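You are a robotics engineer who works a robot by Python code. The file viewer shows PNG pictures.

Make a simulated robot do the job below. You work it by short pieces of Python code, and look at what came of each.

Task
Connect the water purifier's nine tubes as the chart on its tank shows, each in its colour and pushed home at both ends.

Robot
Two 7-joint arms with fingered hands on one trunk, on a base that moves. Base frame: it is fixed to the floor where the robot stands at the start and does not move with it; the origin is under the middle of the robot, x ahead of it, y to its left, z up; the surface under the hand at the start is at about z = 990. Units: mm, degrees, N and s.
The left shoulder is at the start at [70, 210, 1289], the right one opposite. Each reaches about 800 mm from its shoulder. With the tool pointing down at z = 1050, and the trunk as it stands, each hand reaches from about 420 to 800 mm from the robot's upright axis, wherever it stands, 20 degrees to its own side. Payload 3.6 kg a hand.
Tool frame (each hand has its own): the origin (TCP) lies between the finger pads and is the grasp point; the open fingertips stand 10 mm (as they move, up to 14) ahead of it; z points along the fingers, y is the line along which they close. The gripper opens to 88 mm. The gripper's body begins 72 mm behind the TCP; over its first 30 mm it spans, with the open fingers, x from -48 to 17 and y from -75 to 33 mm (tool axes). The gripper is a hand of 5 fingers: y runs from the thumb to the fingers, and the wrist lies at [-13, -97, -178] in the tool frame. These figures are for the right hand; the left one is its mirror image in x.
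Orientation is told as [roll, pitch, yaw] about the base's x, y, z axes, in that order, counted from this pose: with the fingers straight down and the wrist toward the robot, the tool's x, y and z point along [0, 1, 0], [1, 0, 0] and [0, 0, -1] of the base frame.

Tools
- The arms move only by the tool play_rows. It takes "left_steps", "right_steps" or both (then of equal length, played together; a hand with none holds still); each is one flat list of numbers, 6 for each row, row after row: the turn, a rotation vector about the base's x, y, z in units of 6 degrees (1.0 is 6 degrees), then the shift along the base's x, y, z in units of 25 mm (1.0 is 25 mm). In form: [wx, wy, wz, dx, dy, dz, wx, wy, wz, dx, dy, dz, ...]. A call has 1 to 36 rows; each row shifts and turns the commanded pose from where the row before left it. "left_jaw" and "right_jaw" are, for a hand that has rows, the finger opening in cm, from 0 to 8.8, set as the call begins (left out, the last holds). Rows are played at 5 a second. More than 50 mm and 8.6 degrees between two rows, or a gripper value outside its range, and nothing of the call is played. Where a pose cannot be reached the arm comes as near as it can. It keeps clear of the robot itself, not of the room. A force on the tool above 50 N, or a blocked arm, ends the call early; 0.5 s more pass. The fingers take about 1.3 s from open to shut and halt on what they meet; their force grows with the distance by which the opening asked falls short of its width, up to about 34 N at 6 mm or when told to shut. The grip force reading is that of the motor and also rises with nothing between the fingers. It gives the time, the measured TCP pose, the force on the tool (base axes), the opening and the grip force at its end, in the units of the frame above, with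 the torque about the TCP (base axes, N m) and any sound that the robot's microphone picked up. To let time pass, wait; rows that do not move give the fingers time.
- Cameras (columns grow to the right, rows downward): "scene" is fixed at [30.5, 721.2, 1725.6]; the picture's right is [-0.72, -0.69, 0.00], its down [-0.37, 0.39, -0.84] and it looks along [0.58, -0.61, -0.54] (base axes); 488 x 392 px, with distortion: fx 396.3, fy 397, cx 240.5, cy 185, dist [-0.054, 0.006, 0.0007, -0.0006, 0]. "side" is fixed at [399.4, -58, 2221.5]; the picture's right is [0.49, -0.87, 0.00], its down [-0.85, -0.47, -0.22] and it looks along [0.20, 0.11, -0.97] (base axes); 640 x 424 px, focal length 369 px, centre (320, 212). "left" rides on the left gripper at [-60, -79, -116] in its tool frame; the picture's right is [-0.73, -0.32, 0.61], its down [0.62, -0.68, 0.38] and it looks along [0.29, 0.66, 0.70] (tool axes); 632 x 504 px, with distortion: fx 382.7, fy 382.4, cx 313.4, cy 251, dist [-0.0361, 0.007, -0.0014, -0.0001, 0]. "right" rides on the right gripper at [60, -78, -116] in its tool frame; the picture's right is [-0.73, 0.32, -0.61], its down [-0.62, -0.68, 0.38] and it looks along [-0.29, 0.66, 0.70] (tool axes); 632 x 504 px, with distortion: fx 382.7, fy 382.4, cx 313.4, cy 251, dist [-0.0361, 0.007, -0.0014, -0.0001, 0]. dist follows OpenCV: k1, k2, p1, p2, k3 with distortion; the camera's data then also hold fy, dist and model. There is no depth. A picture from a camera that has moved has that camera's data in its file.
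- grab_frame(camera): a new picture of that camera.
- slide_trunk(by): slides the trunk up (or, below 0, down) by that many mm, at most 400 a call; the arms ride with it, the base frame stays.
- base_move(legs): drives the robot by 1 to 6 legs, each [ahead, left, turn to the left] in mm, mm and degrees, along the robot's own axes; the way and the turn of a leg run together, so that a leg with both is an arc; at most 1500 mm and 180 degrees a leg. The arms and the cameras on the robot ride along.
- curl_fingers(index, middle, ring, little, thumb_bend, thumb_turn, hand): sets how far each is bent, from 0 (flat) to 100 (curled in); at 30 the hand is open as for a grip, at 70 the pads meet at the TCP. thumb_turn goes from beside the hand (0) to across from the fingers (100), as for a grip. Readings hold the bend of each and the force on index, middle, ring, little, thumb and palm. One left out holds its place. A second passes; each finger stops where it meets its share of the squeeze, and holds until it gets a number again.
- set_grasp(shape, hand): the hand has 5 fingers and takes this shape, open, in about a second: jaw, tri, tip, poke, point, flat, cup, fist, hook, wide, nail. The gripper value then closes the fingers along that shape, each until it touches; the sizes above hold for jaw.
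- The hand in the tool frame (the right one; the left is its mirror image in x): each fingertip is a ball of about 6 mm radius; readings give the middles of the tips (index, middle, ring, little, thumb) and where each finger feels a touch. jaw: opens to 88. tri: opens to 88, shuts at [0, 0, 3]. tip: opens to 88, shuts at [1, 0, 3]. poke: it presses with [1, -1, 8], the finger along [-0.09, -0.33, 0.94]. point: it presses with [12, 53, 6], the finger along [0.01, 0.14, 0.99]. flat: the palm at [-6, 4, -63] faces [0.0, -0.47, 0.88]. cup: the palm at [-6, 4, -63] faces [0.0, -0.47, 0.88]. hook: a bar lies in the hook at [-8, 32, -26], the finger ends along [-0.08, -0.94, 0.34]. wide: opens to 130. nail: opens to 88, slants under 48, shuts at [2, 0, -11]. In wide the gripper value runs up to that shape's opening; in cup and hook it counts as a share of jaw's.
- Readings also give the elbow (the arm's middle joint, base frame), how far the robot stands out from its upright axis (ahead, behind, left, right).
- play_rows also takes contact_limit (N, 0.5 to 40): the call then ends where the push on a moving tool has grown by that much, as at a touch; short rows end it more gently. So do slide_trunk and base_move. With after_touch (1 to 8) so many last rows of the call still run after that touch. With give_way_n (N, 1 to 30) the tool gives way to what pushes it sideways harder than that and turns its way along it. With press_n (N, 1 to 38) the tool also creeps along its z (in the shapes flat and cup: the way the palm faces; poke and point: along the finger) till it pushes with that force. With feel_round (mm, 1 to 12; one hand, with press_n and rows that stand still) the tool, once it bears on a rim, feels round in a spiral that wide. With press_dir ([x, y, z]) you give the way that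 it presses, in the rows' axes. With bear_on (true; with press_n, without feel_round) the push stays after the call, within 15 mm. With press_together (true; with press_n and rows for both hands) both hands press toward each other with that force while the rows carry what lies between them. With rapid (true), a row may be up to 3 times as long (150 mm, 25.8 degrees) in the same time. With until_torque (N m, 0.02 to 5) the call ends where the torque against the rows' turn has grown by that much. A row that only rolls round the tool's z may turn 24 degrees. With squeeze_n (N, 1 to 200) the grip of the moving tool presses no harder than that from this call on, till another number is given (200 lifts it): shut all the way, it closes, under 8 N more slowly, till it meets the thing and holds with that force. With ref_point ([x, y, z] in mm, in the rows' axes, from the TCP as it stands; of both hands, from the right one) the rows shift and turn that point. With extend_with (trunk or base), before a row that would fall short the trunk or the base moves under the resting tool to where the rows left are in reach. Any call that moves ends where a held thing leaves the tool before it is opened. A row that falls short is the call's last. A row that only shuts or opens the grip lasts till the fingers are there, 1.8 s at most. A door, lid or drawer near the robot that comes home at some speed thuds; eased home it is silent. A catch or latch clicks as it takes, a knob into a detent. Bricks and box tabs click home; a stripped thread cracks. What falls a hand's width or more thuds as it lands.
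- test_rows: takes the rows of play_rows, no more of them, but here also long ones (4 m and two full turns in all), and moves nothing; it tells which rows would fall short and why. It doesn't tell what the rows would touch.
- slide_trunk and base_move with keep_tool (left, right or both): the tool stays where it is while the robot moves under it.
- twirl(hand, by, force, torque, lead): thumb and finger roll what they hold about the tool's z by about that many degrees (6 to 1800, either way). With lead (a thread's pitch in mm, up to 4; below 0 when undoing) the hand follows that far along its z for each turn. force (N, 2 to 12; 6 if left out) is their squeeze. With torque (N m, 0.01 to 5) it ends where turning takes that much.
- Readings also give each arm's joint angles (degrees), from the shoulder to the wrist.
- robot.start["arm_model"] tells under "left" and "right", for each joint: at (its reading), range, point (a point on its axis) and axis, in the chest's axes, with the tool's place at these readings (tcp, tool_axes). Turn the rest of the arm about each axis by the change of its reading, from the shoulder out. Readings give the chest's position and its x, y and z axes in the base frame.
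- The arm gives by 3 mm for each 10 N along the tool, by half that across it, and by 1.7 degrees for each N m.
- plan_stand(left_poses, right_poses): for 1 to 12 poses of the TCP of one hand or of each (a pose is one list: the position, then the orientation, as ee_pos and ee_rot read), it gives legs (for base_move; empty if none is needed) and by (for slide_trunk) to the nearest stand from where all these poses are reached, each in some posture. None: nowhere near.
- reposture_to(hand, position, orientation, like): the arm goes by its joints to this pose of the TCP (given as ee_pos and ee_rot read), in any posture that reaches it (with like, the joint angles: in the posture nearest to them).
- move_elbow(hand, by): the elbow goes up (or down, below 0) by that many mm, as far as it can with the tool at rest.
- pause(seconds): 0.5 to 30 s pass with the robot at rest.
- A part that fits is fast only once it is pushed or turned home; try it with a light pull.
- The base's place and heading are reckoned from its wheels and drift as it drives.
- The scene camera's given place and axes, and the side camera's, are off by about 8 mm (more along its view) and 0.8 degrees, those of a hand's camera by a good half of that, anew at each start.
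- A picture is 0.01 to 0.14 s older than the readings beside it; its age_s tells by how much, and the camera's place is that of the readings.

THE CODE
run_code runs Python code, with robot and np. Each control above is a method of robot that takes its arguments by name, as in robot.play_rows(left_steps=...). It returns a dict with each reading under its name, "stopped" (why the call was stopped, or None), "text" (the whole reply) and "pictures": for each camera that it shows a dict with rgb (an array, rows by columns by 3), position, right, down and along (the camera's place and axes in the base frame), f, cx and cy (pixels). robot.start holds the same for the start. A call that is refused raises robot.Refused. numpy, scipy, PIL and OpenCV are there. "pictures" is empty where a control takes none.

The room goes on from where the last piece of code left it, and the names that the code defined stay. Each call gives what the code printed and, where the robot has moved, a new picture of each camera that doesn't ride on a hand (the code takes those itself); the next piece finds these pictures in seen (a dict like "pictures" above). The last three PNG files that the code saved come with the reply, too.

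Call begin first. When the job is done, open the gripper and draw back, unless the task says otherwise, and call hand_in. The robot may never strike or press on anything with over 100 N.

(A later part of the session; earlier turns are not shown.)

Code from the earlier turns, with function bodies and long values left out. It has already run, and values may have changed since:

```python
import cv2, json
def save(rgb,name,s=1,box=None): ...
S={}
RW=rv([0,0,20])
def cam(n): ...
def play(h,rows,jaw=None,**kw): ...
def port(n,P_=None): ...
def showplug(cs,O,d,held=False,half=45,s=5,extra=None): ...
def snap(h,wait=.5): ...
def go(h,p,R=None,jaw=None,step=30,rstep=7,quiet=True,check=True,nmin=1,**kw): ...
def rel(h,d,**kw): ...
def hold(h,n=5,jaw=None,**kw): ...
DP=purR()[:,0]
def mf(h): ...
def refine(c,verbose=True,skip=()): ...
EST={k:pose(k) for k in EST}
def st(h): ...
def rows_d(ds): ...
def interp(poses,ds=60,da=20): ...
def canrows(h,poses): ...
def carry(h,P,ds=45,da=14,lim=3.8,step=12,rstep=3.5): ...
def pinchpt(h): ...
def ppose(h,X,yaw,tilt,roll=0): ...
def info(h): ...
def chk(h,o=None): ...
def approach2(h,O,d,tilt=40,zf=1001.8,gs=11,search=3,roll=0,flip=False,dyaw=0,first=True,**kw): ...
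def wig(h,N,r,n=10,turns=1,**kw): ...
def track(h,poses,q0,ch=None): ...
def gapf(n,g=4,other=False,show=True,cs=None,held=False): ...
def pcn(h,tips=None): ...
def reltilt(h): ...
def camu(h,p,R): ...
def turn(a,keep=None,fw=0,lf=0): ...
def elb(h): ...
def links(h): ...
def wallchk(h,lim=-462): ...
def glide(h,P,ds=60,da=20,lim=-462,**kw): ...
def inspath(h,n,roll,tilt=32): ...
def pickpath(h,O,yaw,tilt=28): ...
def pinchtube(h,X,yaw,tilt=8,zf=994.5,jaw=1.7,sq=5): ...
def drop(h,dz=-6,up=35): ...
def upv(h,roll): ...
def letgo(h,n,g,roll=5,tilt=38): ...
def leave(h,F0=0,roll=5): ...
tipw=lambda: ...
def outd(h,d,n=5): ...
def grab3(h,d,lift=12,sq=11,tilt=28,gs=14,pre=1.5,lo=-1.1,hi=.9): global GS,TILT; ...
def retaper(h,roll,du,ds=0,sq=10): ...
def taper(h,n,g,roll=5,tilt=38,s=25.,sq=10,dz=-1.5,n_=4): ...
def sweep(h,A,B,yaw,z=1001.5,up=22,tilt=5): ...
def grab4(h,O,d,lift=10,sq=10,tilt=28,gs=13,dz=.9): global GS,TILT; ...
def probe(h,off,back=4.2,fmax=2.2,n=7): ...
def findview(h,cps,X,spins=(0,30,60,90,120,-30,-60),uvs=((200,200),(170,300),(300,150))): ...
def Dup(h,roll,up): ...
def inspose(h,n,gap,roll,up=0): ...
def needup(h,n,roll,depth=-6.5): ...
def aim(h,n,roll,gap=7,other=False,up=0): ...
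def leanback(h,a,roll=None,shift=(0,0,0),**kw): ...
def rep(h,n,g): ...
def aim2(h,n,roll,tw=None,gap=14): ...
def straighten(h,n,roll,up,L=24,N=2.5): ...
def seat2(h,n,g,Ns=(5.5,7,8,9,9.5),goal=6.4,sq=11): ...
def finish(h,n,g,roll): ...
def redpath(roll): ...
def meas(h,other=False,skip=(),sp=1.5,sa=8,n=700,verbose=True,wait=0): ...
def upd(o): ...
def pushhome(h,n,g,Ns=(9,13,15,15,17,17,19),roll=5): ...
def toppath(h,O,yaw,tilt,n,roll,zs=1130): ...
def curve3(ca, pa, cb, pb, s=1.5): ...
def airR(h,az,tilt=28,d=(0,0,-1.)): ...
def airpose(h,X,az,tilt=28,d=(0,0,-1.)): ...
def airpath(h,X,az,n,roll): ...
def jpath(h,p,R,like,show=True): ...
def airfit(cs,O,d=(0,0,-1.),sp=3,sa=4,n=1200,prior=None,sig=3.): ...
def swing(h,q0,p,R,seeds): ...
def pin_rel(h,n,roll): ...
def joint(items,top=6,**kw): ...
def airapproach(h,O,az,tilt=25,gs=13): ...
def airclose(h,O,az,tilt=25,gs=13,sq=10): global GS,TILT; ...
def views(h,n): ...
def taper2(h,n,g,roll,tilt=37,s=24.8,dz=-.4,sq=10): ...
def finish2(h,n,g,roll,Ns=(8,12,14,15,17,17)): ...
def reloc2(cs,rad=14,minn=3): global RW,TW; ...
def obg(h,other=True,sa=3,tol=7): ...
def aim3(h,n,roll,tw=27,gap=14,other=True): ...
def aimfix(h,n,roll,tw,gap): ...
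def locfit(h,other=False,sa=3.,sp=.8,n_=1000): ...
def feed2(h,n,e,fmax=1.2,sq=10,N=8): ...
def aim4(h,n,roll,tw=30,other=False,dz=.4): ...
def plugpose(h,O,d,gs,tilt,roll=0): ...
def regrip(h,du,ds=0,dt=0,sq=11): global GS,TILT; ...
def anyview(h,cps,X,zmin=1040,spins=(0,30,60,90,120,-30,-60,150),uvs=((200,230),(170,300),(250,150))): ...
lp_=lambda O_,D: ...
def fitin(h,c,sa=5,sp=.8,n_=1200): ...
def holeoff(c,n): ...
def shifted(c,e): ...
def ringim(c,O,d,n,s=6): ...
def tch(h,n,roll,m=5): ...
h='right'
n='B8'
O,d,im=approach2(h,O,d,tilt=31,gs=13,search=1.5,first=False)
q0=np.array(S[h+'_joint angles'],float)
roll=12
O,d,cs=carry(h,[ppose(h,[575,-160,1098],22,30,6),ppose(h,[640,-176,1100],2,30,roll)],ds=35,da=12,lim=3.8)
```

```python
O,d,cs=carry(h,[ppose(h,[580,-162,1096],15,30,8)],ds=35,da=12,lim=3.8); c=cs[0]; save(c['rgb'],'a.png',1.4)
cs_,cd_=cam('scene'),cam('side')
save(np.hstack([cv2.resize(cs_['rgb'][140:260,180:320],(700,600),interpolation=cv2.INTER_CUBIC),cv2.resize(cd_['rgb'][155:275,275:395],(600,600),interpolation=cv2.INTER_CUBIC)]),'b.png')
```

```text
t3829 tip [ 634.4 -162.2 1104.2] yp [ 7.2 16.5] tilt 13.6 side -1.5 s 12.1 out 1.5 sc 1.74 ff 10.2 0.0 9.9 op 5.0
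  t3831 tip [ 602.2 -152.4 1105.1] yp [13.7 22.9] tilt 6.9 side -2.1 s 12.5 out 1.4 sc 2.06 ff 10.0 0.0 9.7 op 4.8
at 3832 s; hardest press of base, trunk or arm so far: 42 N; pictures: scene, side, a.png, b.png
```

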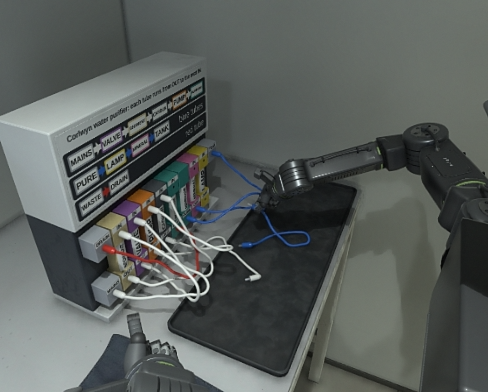

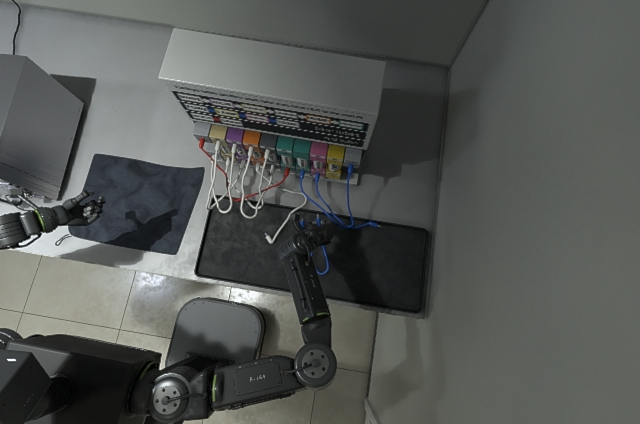

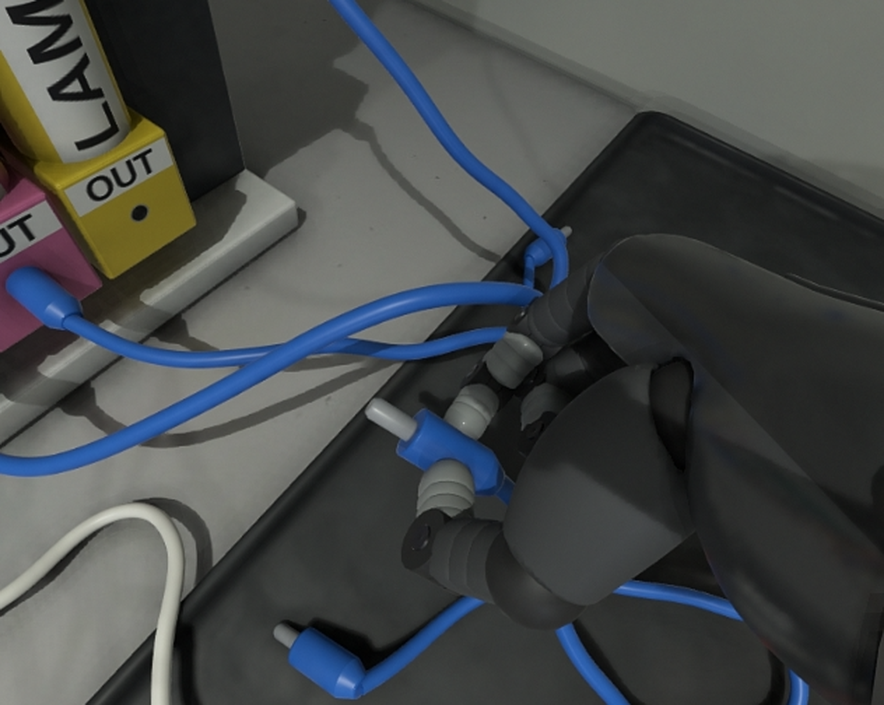

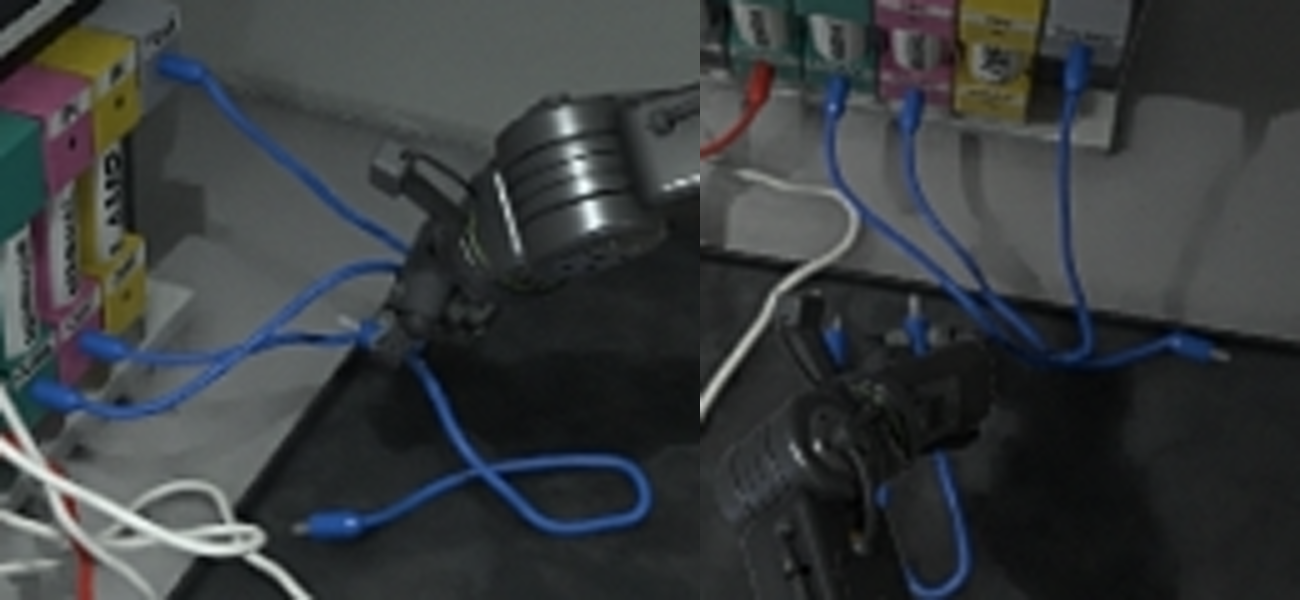

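```python
P=[ppose(h,[590,-160,1128],10,27,10),ppose(h,[690,-172,1128],0,27,roll),ppose(h,[697,-177,1085],-1.4,29,roll)]; print(canrows(h,P),[round(camu(h,*x)) for x in P])
O,d,cs=carry(h,P,ds=35,da=12,lim=3.8); save(cs[0]['rgb'],'a.png',1.4); info(h)
```

```text
(True, 'every row is in reach') [-166, -55, -51]
  t3833 tip [ 613.4 -153.5 1135.7] yp [ 8.2 23.7] tilt 3.5 side -2.4 s 12.2 out 2.9 sc 1.78 ff 9.8 0.0 9.6 op 4.3
  t3834 tip [ 644.9 -158.4 1135.2] yp [ 3.9 23.4] tilt 3.3 side -1.7 s 11.9 out 3.5 sc 1.67 ff 9.7 0.1 9.7 op 4.3
  t3836 tip [ 680.8 -163.1 1135.8] yp [ 1. 23.] tilt 4.2 side -2.3 s 11.8 out 3.5 sc 1.71 ff 9.5 0.0 9.9 op 4.3
  t3837 tip [ 714.6 -168.8 1135.5] yp [-2.5 21.4] tilt 5.7 side -2.0 s 11.9 out 3.3 sc 1.82 ff 9.5 0.1 9.9 op 4.3
  t3838 tip [ 718.7 -174.2 1112. ] yp [-4.2 18.8] tilt 8.8 side -0.7 s 12.1 out 3.1 sc 1.74 ff 9.6 0.1 10.0 op 4.3
  t3840 tip [ 721.2 -175.  1089.6] yp [-5.5 18.3] tilt 10.3 side 0.2 s 12.6 out 2.6 sc 1.71 ff 9.6 0.1 10.0 op 4.3
   bend [75.0, 100.0] [50.0, 100.0] I [1.9, 6.3, -9.7] M [-6.2, -1.8, -49.5] T [2.4, -14.4, -10.9] ff [9.6, 0.1, 10.0] touch [[2.1, 3.1, -7.3], [2.2, -10.2, -8.3]]
at 3840 s; hardest press of base, trunk or arm so far: 42 N; pictures: scene, side, a.png
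```

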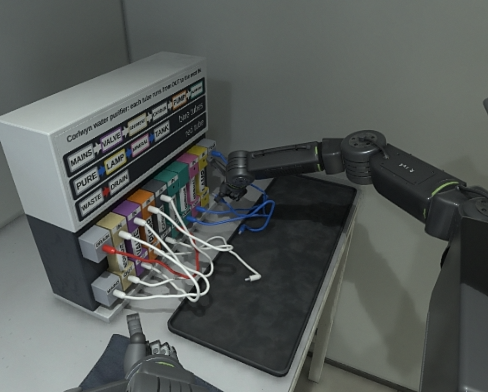

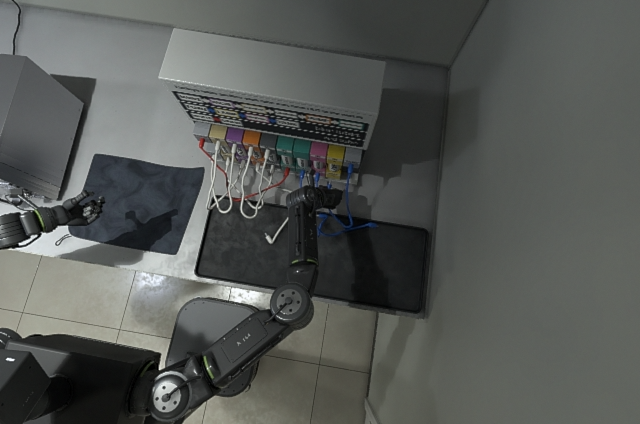

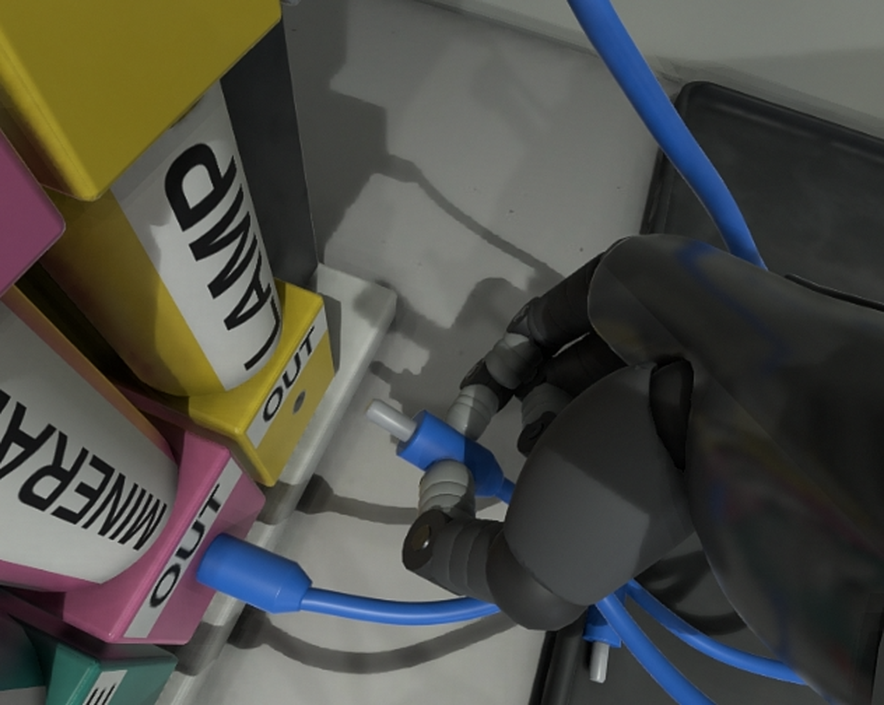

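```python
e,up=aim4(h,n,roll,tw=27); print(e,up); info(h); st(h)
c=snap(h,0); refine(c,False); O,d=fitin(h,c); save(ringim(c,O,d,n),'b.png')
```

```text
loc tilt 11.6 side 0.7 sc 1.58 tip [-33.65  -0.2   -0.85]
  loc tilt 12.3 side 0.4 sc 1.58 tip [-17.86   1.26   0.39]
[-0.1  0.1  0.1]
  loc tilt 15.0 side -0.7 sc 1.56 tip [-6.72  0.21 -1.14]
  loc tilt 15.2 side -0.6 sc 1.54 tip [-6.71  0.1  -1.22]
  loc tilt 15.3 side -0.5 sc 1.56 tip [-6.7   0.08 -1.29]
up 11.7 side 0.7 cam -29
[-6.71  0.13 -1.62] 11.696140764189051
   bend [75.0, 100.0] [50.0, 100.0] I [3.9, 6.2, -10.2] M [-6.2, -1.8, -49.5] T [2.4, -14.4, -10.9] ff [10.6, 0.1, 10.9] touch [[2.8, 3.3, -8.1], [1.6, -10.2, -7.9]]
right p [ 718.85 -179.87 1046.3 ] q [  81.   42. -102.   48.   63.  -56.  123.] elb [ 348. -111. 1302.] F [-0.4   0.35  0.7 ] open 4.3 grip 10.4
  fit t3848 tilt 15.4 side -0.6 sc 1.55 tip [-6.68  0.09 -1.3 ] yp [-3. 12.]
at 3848 s; hardest press of base, trunk or arm so far: 42 N; pictures: scene, side, a.png, b.png
```

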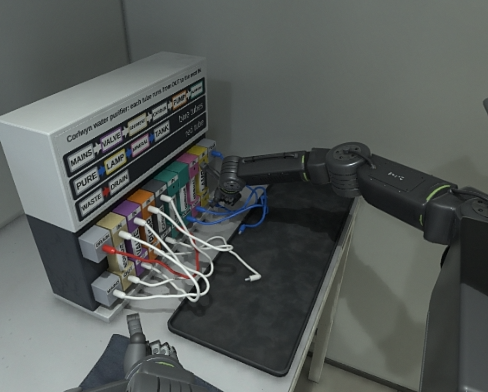

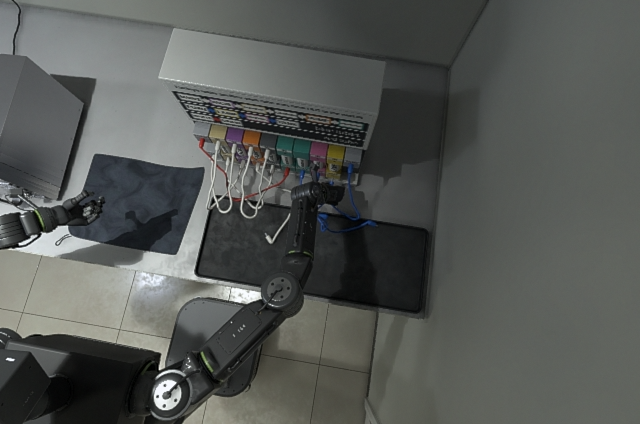

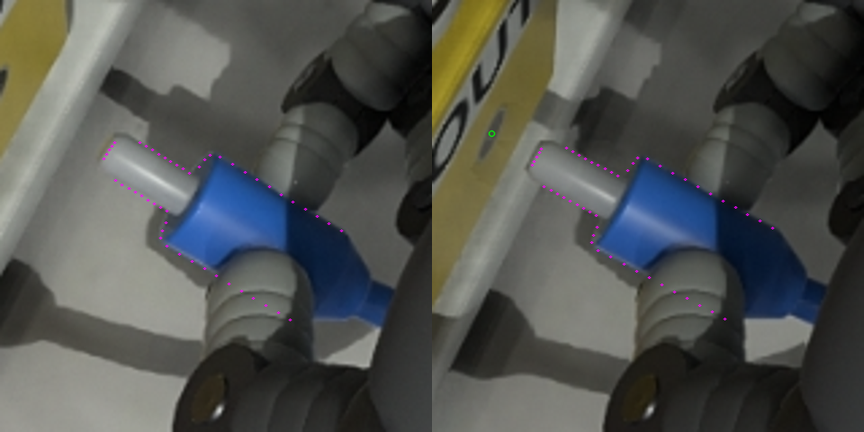

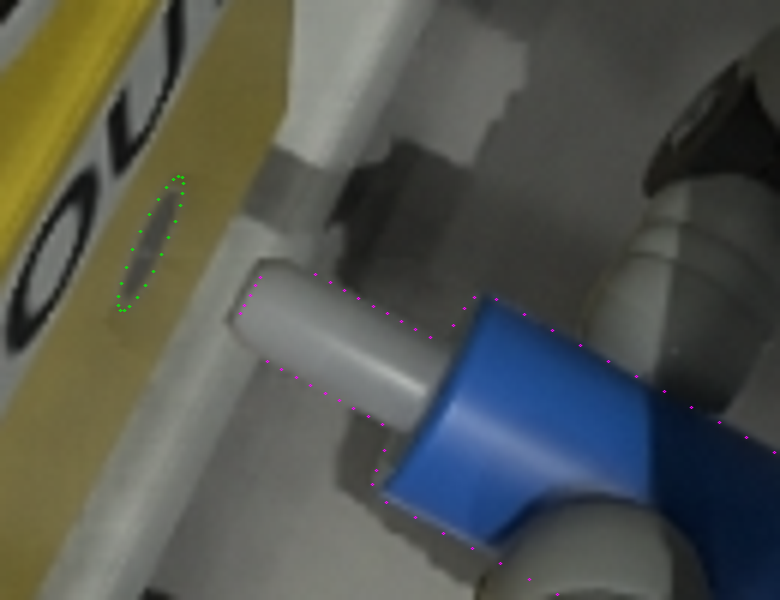

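```python
adv=feed2(h,n,np.array([-6.7,.1,-1.6])); c=snap(h,0); refine(c,False,skip=(n,)); O,d=fitin(h,c); save(ringim(c,O,d,n),'b.png'); info(h)
```

```text
adv -2.0 [ 0.6  0.2 -0.4]
   adv -1.0 [ 0.5  0.3 -0.5]
   adv 0.0 [-0.5 -0.1 -0.1]
   adv 1.0 [-0.1 -0.5  0.6]
   adv 2.0 [-0.2  0.1  0.3]
   adv 3.0 [-1.2 -0.1  0.1]
   adv 4.0 [-2.8 -0.5  0.8]
  fit t3859 tilt 15.4 side -2.4 sc 1.69 tip [2.85 0.44 2.14] yp [-1. 11.]
   bend [74.0, 100.0] [50.0, 100.0] I [3.6, 5.4, -9.3] M [-6.2, -1.8, -49.5] T [1.0, -13.0, -11.6] ff [11.3, 0.0, 11.0] touch [[1.4, 3.2, -8.4], [1.0, -10.0, -6.4]]
at 3859 s; hardest press of base, trunk or arm so far: 42 N; pictures: scene, side, b.png
```

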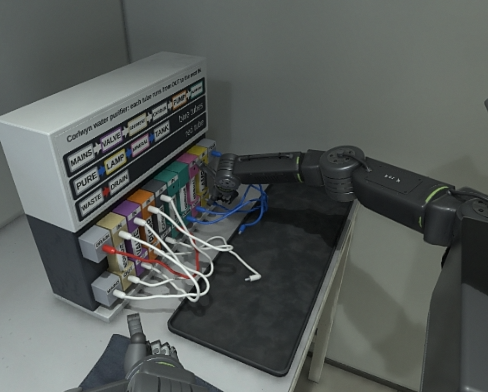

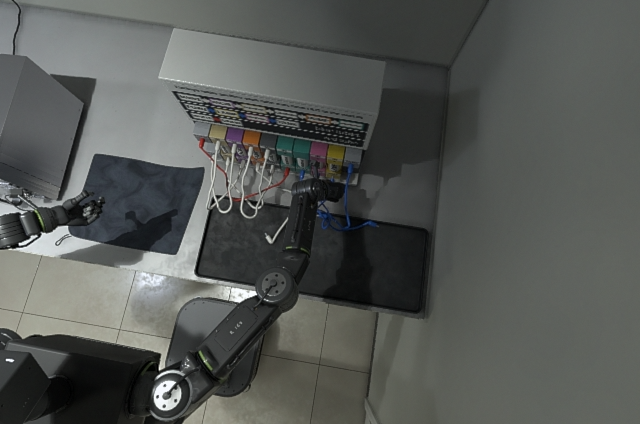

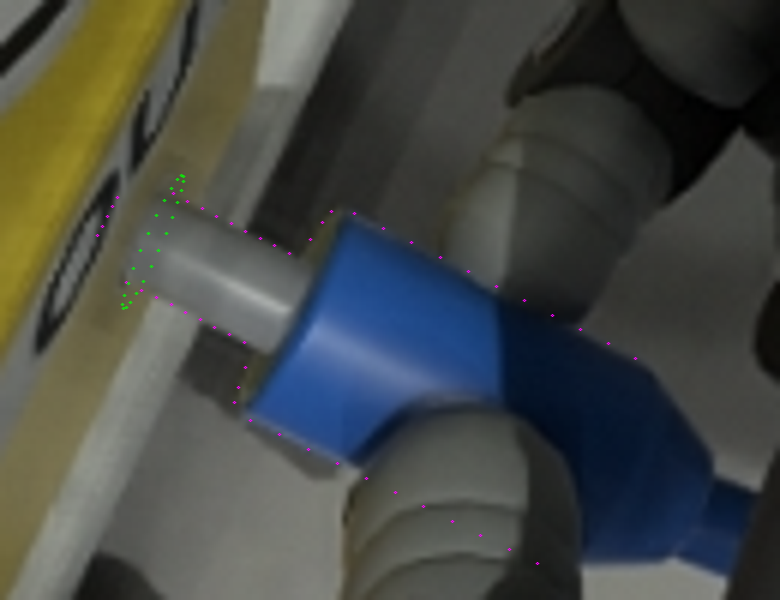

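```python
U=upv(h,roll); t,b=tch(h,n,roll,4)
du=float(np.clip(-t[1]-.5,2,6)); m=int(du/.6)+1
o=play(h,rows_d([U*du/m]*m)+[[0]*6]*4,press_n=2.5,press_dir=[float(x) for x in RW@DP]); chk(h,o); t,b=tch(h,n,roll,4); g=rep(h,n,9); views(h,n)
```

```text
touch [-21.7  -2.8  -1.1] w 13.0 balls [-21.6  -0.1  -0.3] F [-4.4 -0.6  0.5] op 3.5
   touch [-21.1  -1.5  -1. ] w 13.2 balls [-22.4   1.2  -0.5] F [-2.  -0.9 -0.4] op 3.5
   gap 9.1 [0.5 3.9] sc 1.60 s 13.3 ff 10.4 10.2
     pinch [-22.4  -0.7   1.1] F [-2.  -0.9 -0.4] dff 0.2 cam -19
at 3863 s; hardest press of base, trunk or arm so far: 42 N; pictures: scene, side, b.png
```

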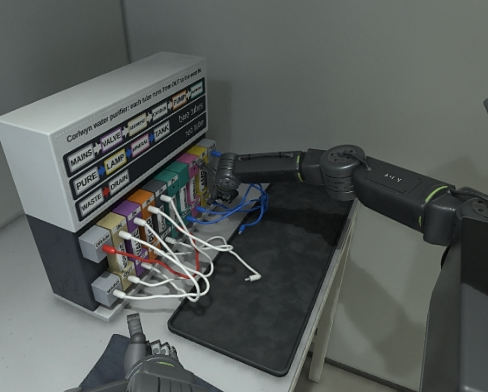

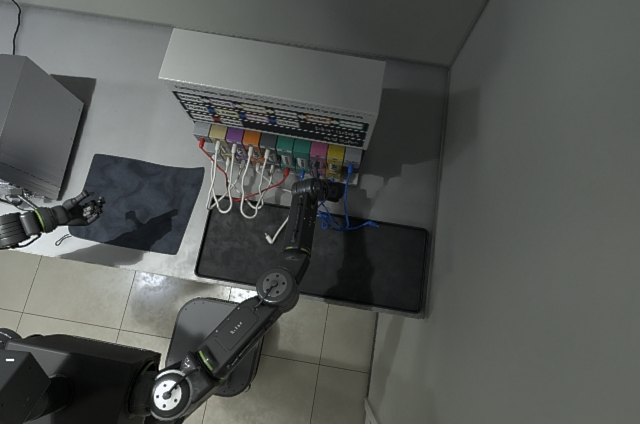

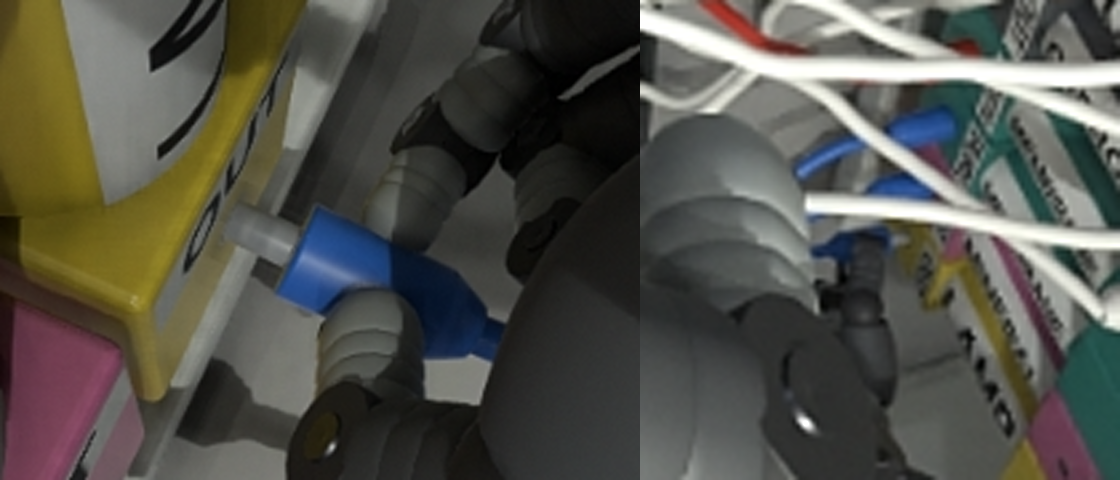

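```python
o=play(h,rows_d([U*.55]*4)+[[0]*6]*5,press_n=3,press_dir=[float(x) for x in RW@DP]); chk(h,o); t,b=tch(h,n,roll,4); g=rep(h,n,g)
if g>6.5 and b[1]-t[1]<4:
    o=wig(h,4,1.0,squeeze_n=11); chk(h,o); t,b=tch(h,n,roll,4); g=rep(h,n,g)
views(h,n)
```

```text
touch [-19.9  -0.3   0.3] w 12.8 balls [-21.3   2.9   0.7] F [-2.   0.2 -0.3] op 3.4
   gap 8.4 [-1.8 -0.2] sc 1.63 s 13.0 ff 10.3 10.0
     pinch [-21.3   0.1   3. ] F [-2.   0.2 -0.3] dff 0.3 cam -18
   wig adv 1.0 F [-3.7 -0.4 -0.6] []
   touch [-20.1  -0.1   0.2] w 13.1 balls [-20.6   3.    0.6] F [-4.  -0.1 -0.7] op 3.6
   gap 8.3 [-1.8  1.4] sc 1.67 s 12.3 ff 10.5 10.5
     pinch [-20.6  -0.    3.1] F [-4.  -0.1 -0.7] dff 0.0 cam -18
at 3871 s; hardest press of base, trunk or arm so far: 42 N; pictures: scene, side, b.png
```

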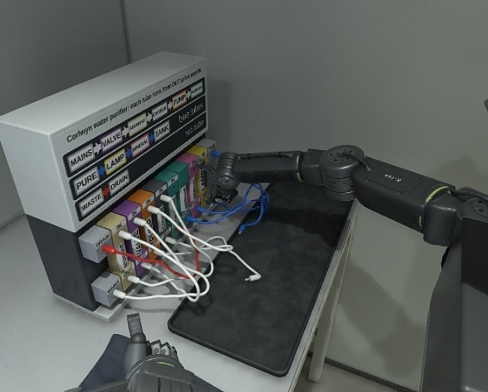

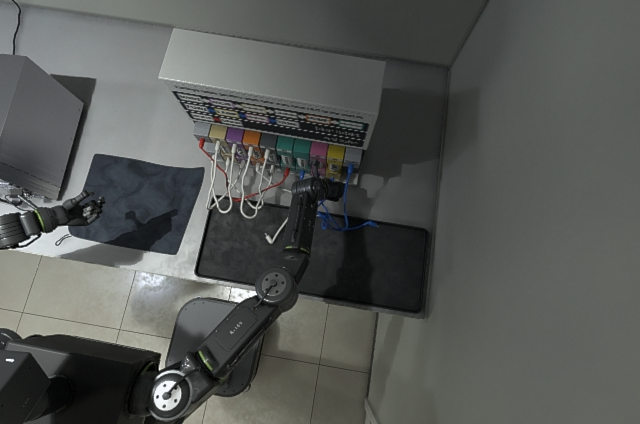

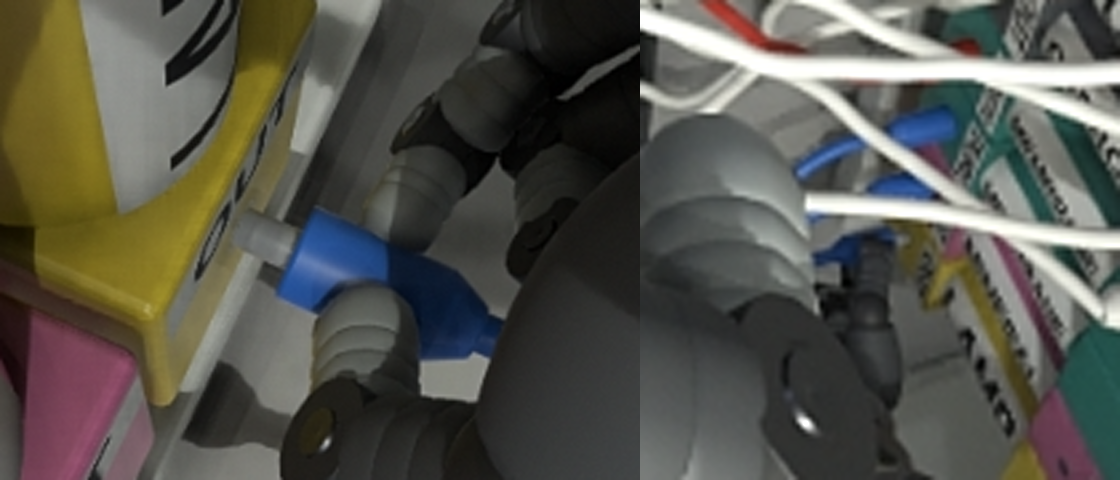

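```python
def seat3(h,n,roll,g,Ns=(5,6,7,8),goal=6.4,lift=.4,sq=11,omax=4.1):
    U=upv(h,roll); Y=np.cross(U,DP)
    for N in Ns:
        play(h,rows_d([U*lift])+[[0]*6])
        o=wig(h,N,1.2,squeeze_n=sq); chk(h,o); t,b=tch(h,n,roll,4); g=rep(h,n,g)
        if g<goal or S['s']<9 or t is None or b[1]-t[1]>omax: break
        lift=float(np.clip((.6-t[1])*.6,-.6,.6))
    return g
g=seat3(h,n,roll,g,Ns=(5,6)); views(h,n)
```

```text
wig adv 1.9 F [-3.8 -0.1 -0.5] []
   touch [-17.2   0.   -0. ] w 12.8 balls [-17.8   3.3   0.2] F [-4.1 -0.4  0.1] op 3.8
   gap 6.1 [-1.7 -1.4] sc 1.63 s 11.7 ff 11.5 11.3
     pinch [-17.8  -0.5   3.3] F [-4.1 -0.4  0.1] dff 0.2 cam -15
at 3876 s; hardest press of base, trunk or arm so far: 42 N; pictures: scene, side, b.png
```

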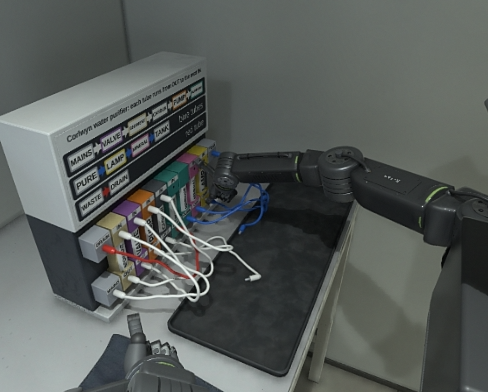

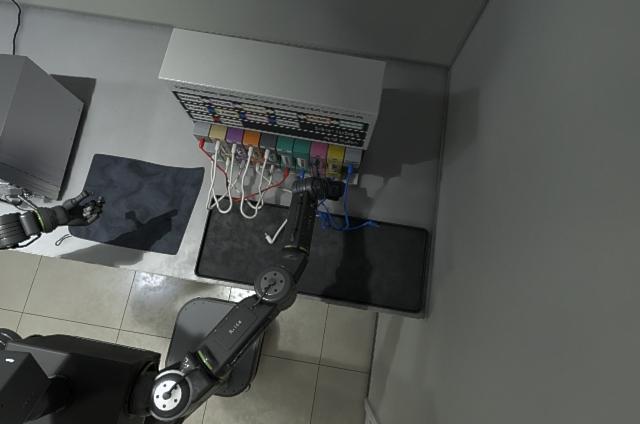

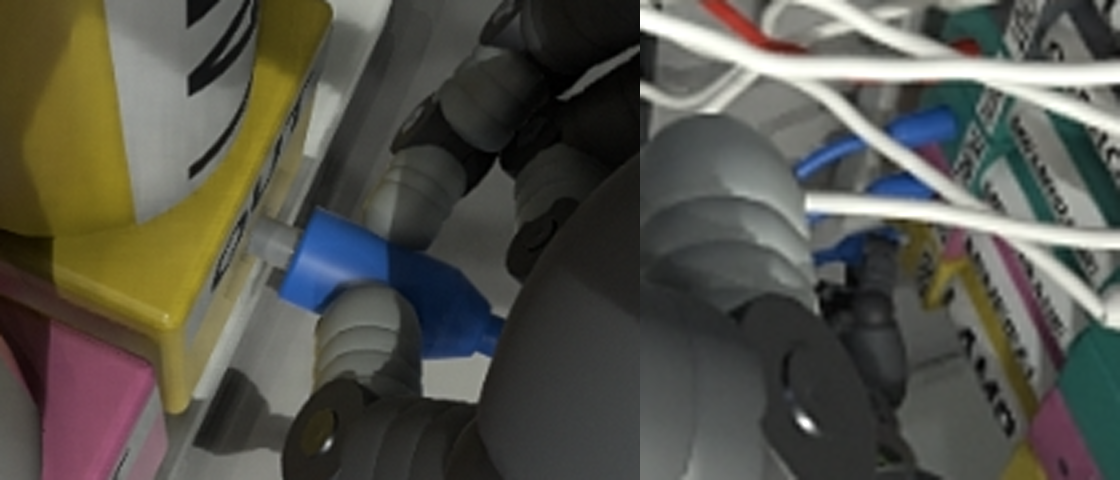

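```python
def taper3(h,n,g,roll,tilt=37,s=24.8,dz=-1.5,sq=10):
    U=upv(h,roll); Y=np.cross(U,DP); O,d=S['plug']; X0=port(n)-DP*(g+s); e=(O-d*s)-X0; e-=DP*(e@DP); X=X0+.3*(e@Y)*Y+dz*U
    p,R=ppose(h,X,-1.4,tilt,roll)
    for k in range(3):
        go(h,p,R,step=3,contact_limit=3,check=False); snap(h,0)
        if np.linalg.norm(pinchpt(h)-X)<.8: break
    for k in range(4):
        hold(h,3); F0=mf(h); hold(h,7,jaw=0,squeeze_n=sq); t,b=tch(h,n,roll,7); off=None if t is None else b[1]-t[1]; print('   off',off,S[h+'_finger forces'][:5],np.round(mf(h)-F0,1))
        if off is not None and -.5<off<1.6: return F0,t,b
        if k==3 or off is None: raise RuntimeError('taper grip off')
        hold(h,4,jaw=1.9); rel(h,-U*np.clip((off-.6)*1.2,-2,3.),step=1)
g=letgo(h,n,g,roll); assert g<8
F0,t,b=taper3(h,n,g,roll); g=gapf(n,g,held=True); views(h,n)
```

```text
gap 4.8 [0.5 4.5] sc 1.72 s 32.3 ff 0.0 0.1
   touch [-25.5  -1.9   0.9] w 13.0 balls [-29.3  -0.7   1.8] F [-1.6 -0.5 -0.3] op 7.2
   off 1.2 [9.6, 0.0, 0.2, 0.0, 8.5] [-0.9 -0.5 -0.7]
   gap 4.8 [-0.6  2.7] sc 1.74 s 24.5 ff 9.6 8.5
at 3890 s; hardest press of base, trunk or arm so far: 42 N; pictures: scene, side, b.png
```

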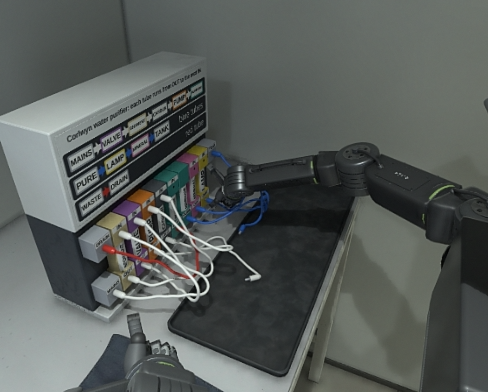

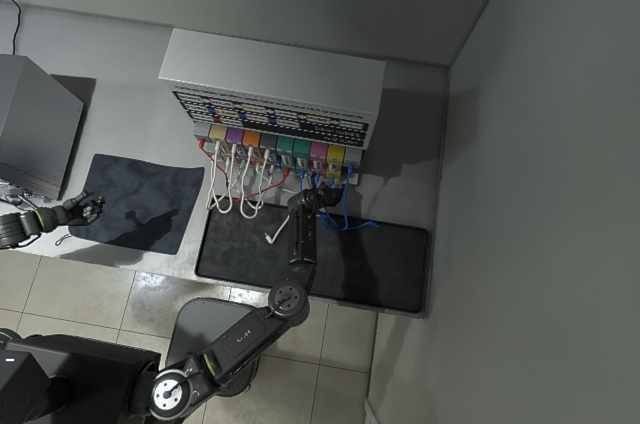

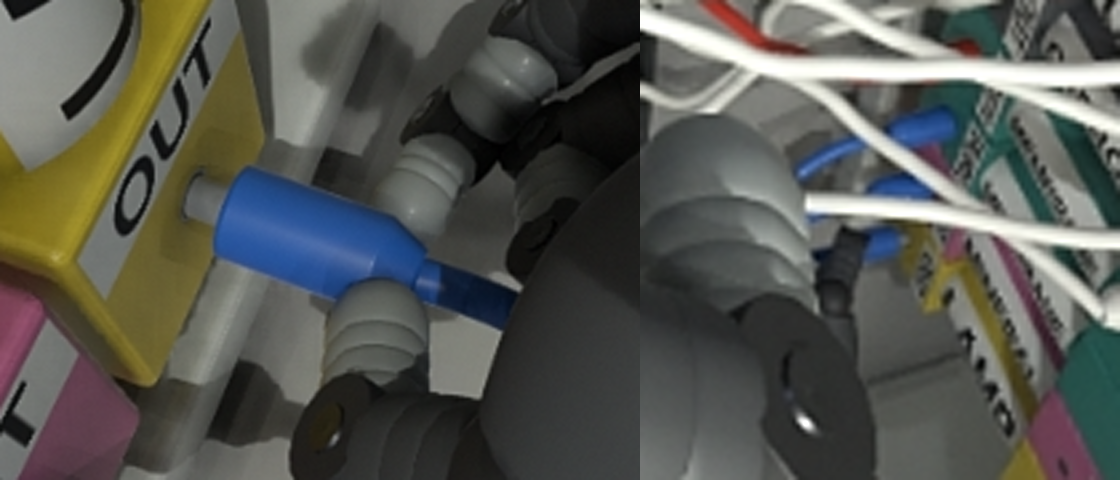

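```python
play(h,rows_d([U*.5]*2)+[[0]*6]*2)
g,ok=pushhome(h,n,g,Ns=(8,12,14,15,17)); t,b=tch(h,n,roll,3)
if ok: leave(h,F0,roll); g=gapf(n,0.)
views(h,n)
```

```text
wig adv 1.6 F [-6.6 -1.8 -0.6] []
   gap 4.7 [1.6 1. ] sc 1.69 s 23.1 ff 12.5 11.7
   wig adv 3.6 F [-10.   -2.5  -1. ] []
   gap 2.8 [1.5 1. ] sc 1.74 s 21.0 ff 13.9 12.8
HEARD snap
   wig adv 7.1 F [-12.3  -0.9   0.7] []
   gap -0.3 [-1.8 -2.9] sc 1.65 s 20.2 ff 13.6 14.5
HOME B8 gap -0.3
   touch [-18.3  -1.4  -0.8] w 13.0 balls [-19.8  -0.3  -0.6] F [-14.8  -1.3   1.2] op 7.8
   gap -0.3 [-0.8 -1.1] sc 1.67 s 32.0 ff 0.0 0.0
at 3908 s; hardest press of base, trunk or arm so far: 42 N; pictures: scene, side, b.png
```

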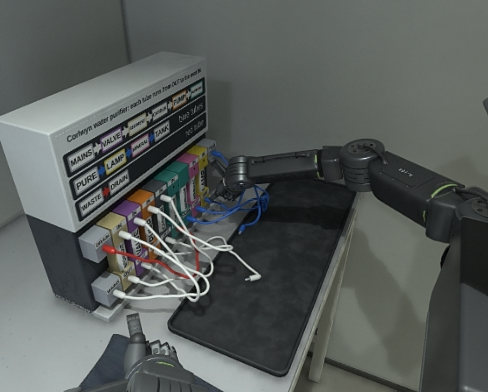

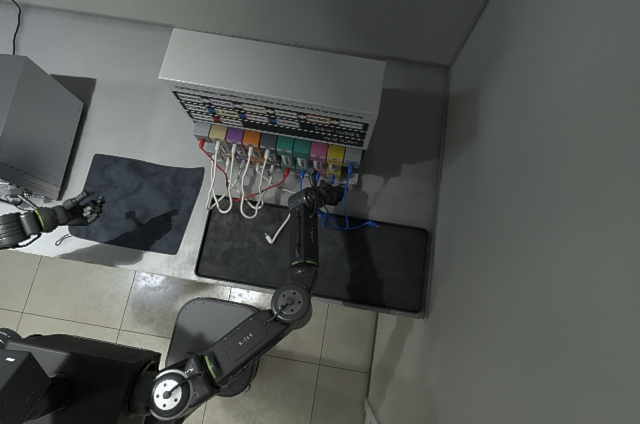

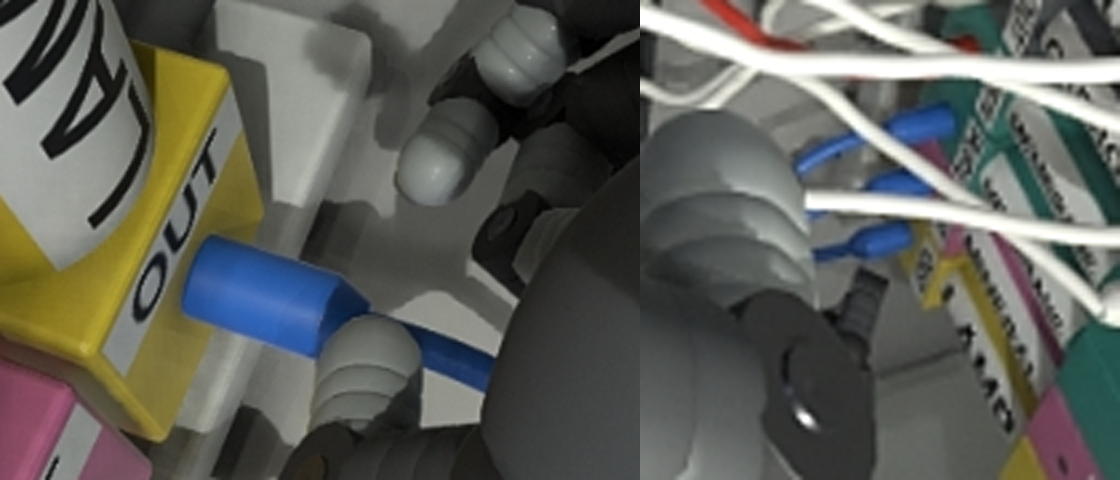

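```python
p,R=EST[h]; P=[(p+[-25,8,60],R),(p+[-70,20,95],R)]; print(canrows(h,P))
go(h,*P[0],step=12,contact_limit=5); go(h,*P[1],step=20)
pv,Rv=ppose(h,[540,-200,1170],35,15,0); print(canrows(h,[(pv,Rv)])); glide(h,[(pv,Rv)]); c1=snap(h); st(h)
save(c1['rgb'],'a.png',1.6)
cs_,cd_=cam('scene'),cam('side')
save(np.hstack([cv2.resize(cs_['rgb'][140:290,160:320],(640,600),interpolation=cv2.INTER_CUBIC),cv2.resize(cd_['rgb'][155:275,255:395],(700,600),interpolation=cv2.INTER_CUBIC)]),'b.png')
```

```text
(True, 'every row is in reach')
(True, 'every row is in reach')
right p [ 539.83 -200.38 1160.6 ] q [ 94.  85. -97. 106.  55. -66.  88.] elb [ 150. -224. 1345.] F [0.07 0.19 0.4 ] open 23.3 grip 0.1
at 3917 s; hardest press of base, trunk or arm so far: 42 N; pictures: scene, side, a.png, b.png
```

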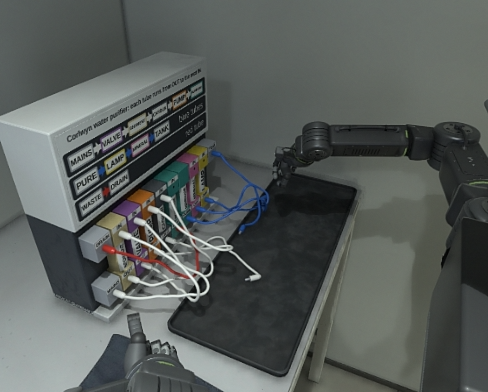

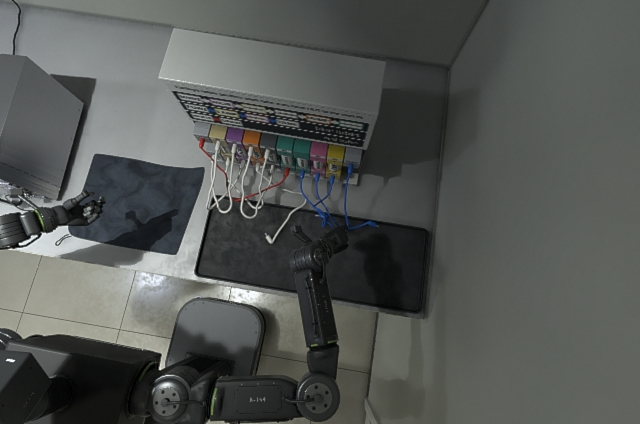

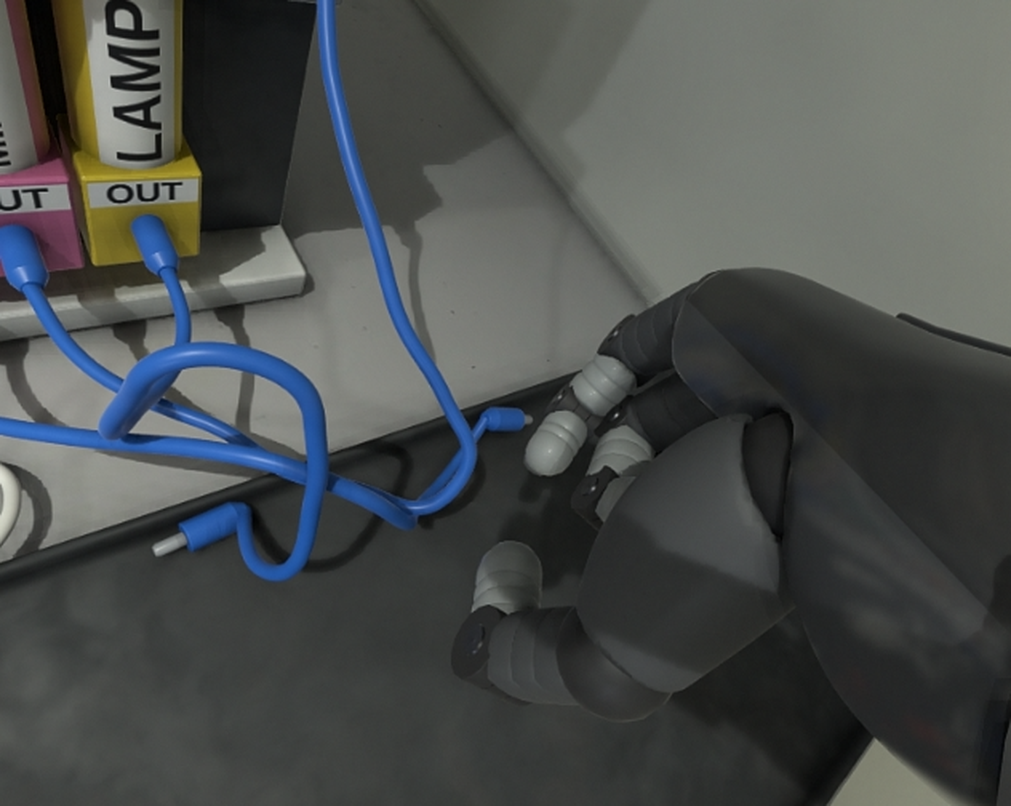

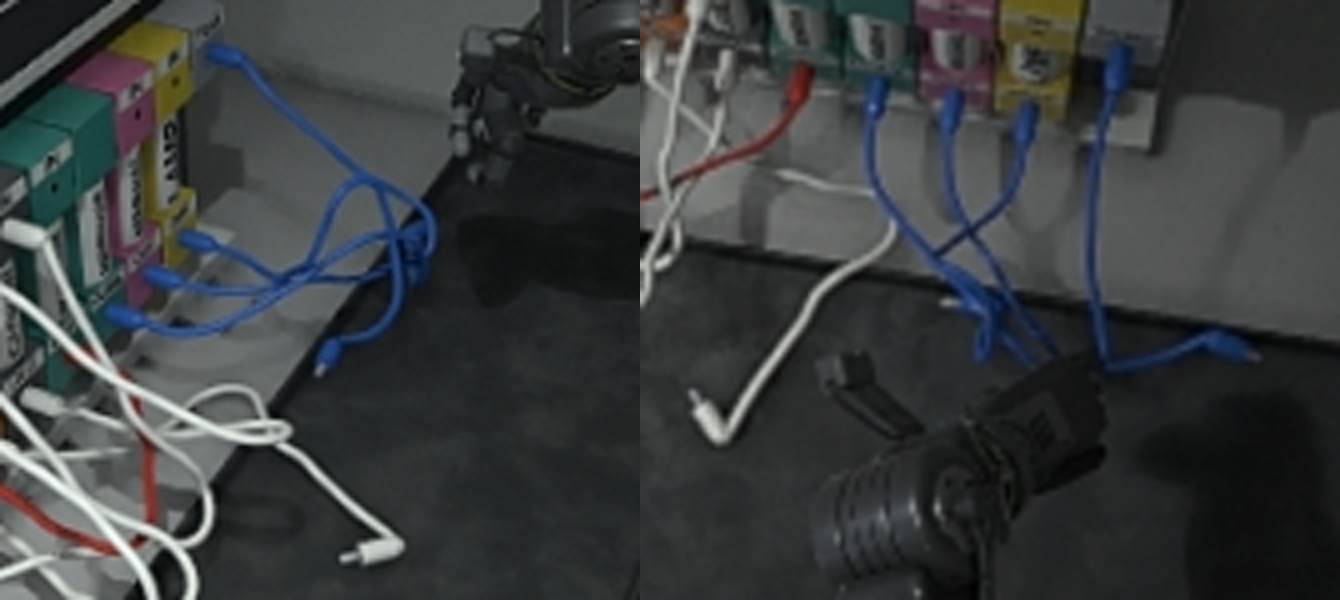

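```python
import linecache
ks=sorted([k for k in linecache.cache if k.startswith('code')],key=lambda s:int(s[4:]))
print(len(ks),ks[:3],ks[-3:])
src={k:''.join(linecache.cache[k][2]) for k in ks}
print([k for k in ks if 'airapproach(' in src[k]])
```

```text
485 ['code0', 'code1', 'code2'] ['code482', 'code483', 'code484']
['code366', 'code382', 'code484']
at 3917 s; hardest press of base, trunk or arm so far: 42 N; pictures: none, as the robot has not moved
```

```python
pv,Rv=ppose(h,[560,-90,1175],-5,20,10); print(canrows(h,[(pv,Rv)]))
if not canrows(h,[(pv,Rv)])[0]: pv,Rv=ppose(h,[560,-90,1175],0,30,20)
glide(h,[(pv,Rv)]); c2=snap(h); st(h); save(c2['rgb'],'a.png',1.6)
```

```text
(True, 'every row is in reach')
right p [ 563.25  -88.61 1164.7 ] q [ 126.   56. -137.  108.   72.  -81.  151.] elb [ 263. -167. 1433.] F [-0.8  -0.78  0.1 ] open 23.3 grip 0.0
at 3921 s; hardest press of base, trunk or arm so far: 42 N; pictures: scene, side, a.png
```

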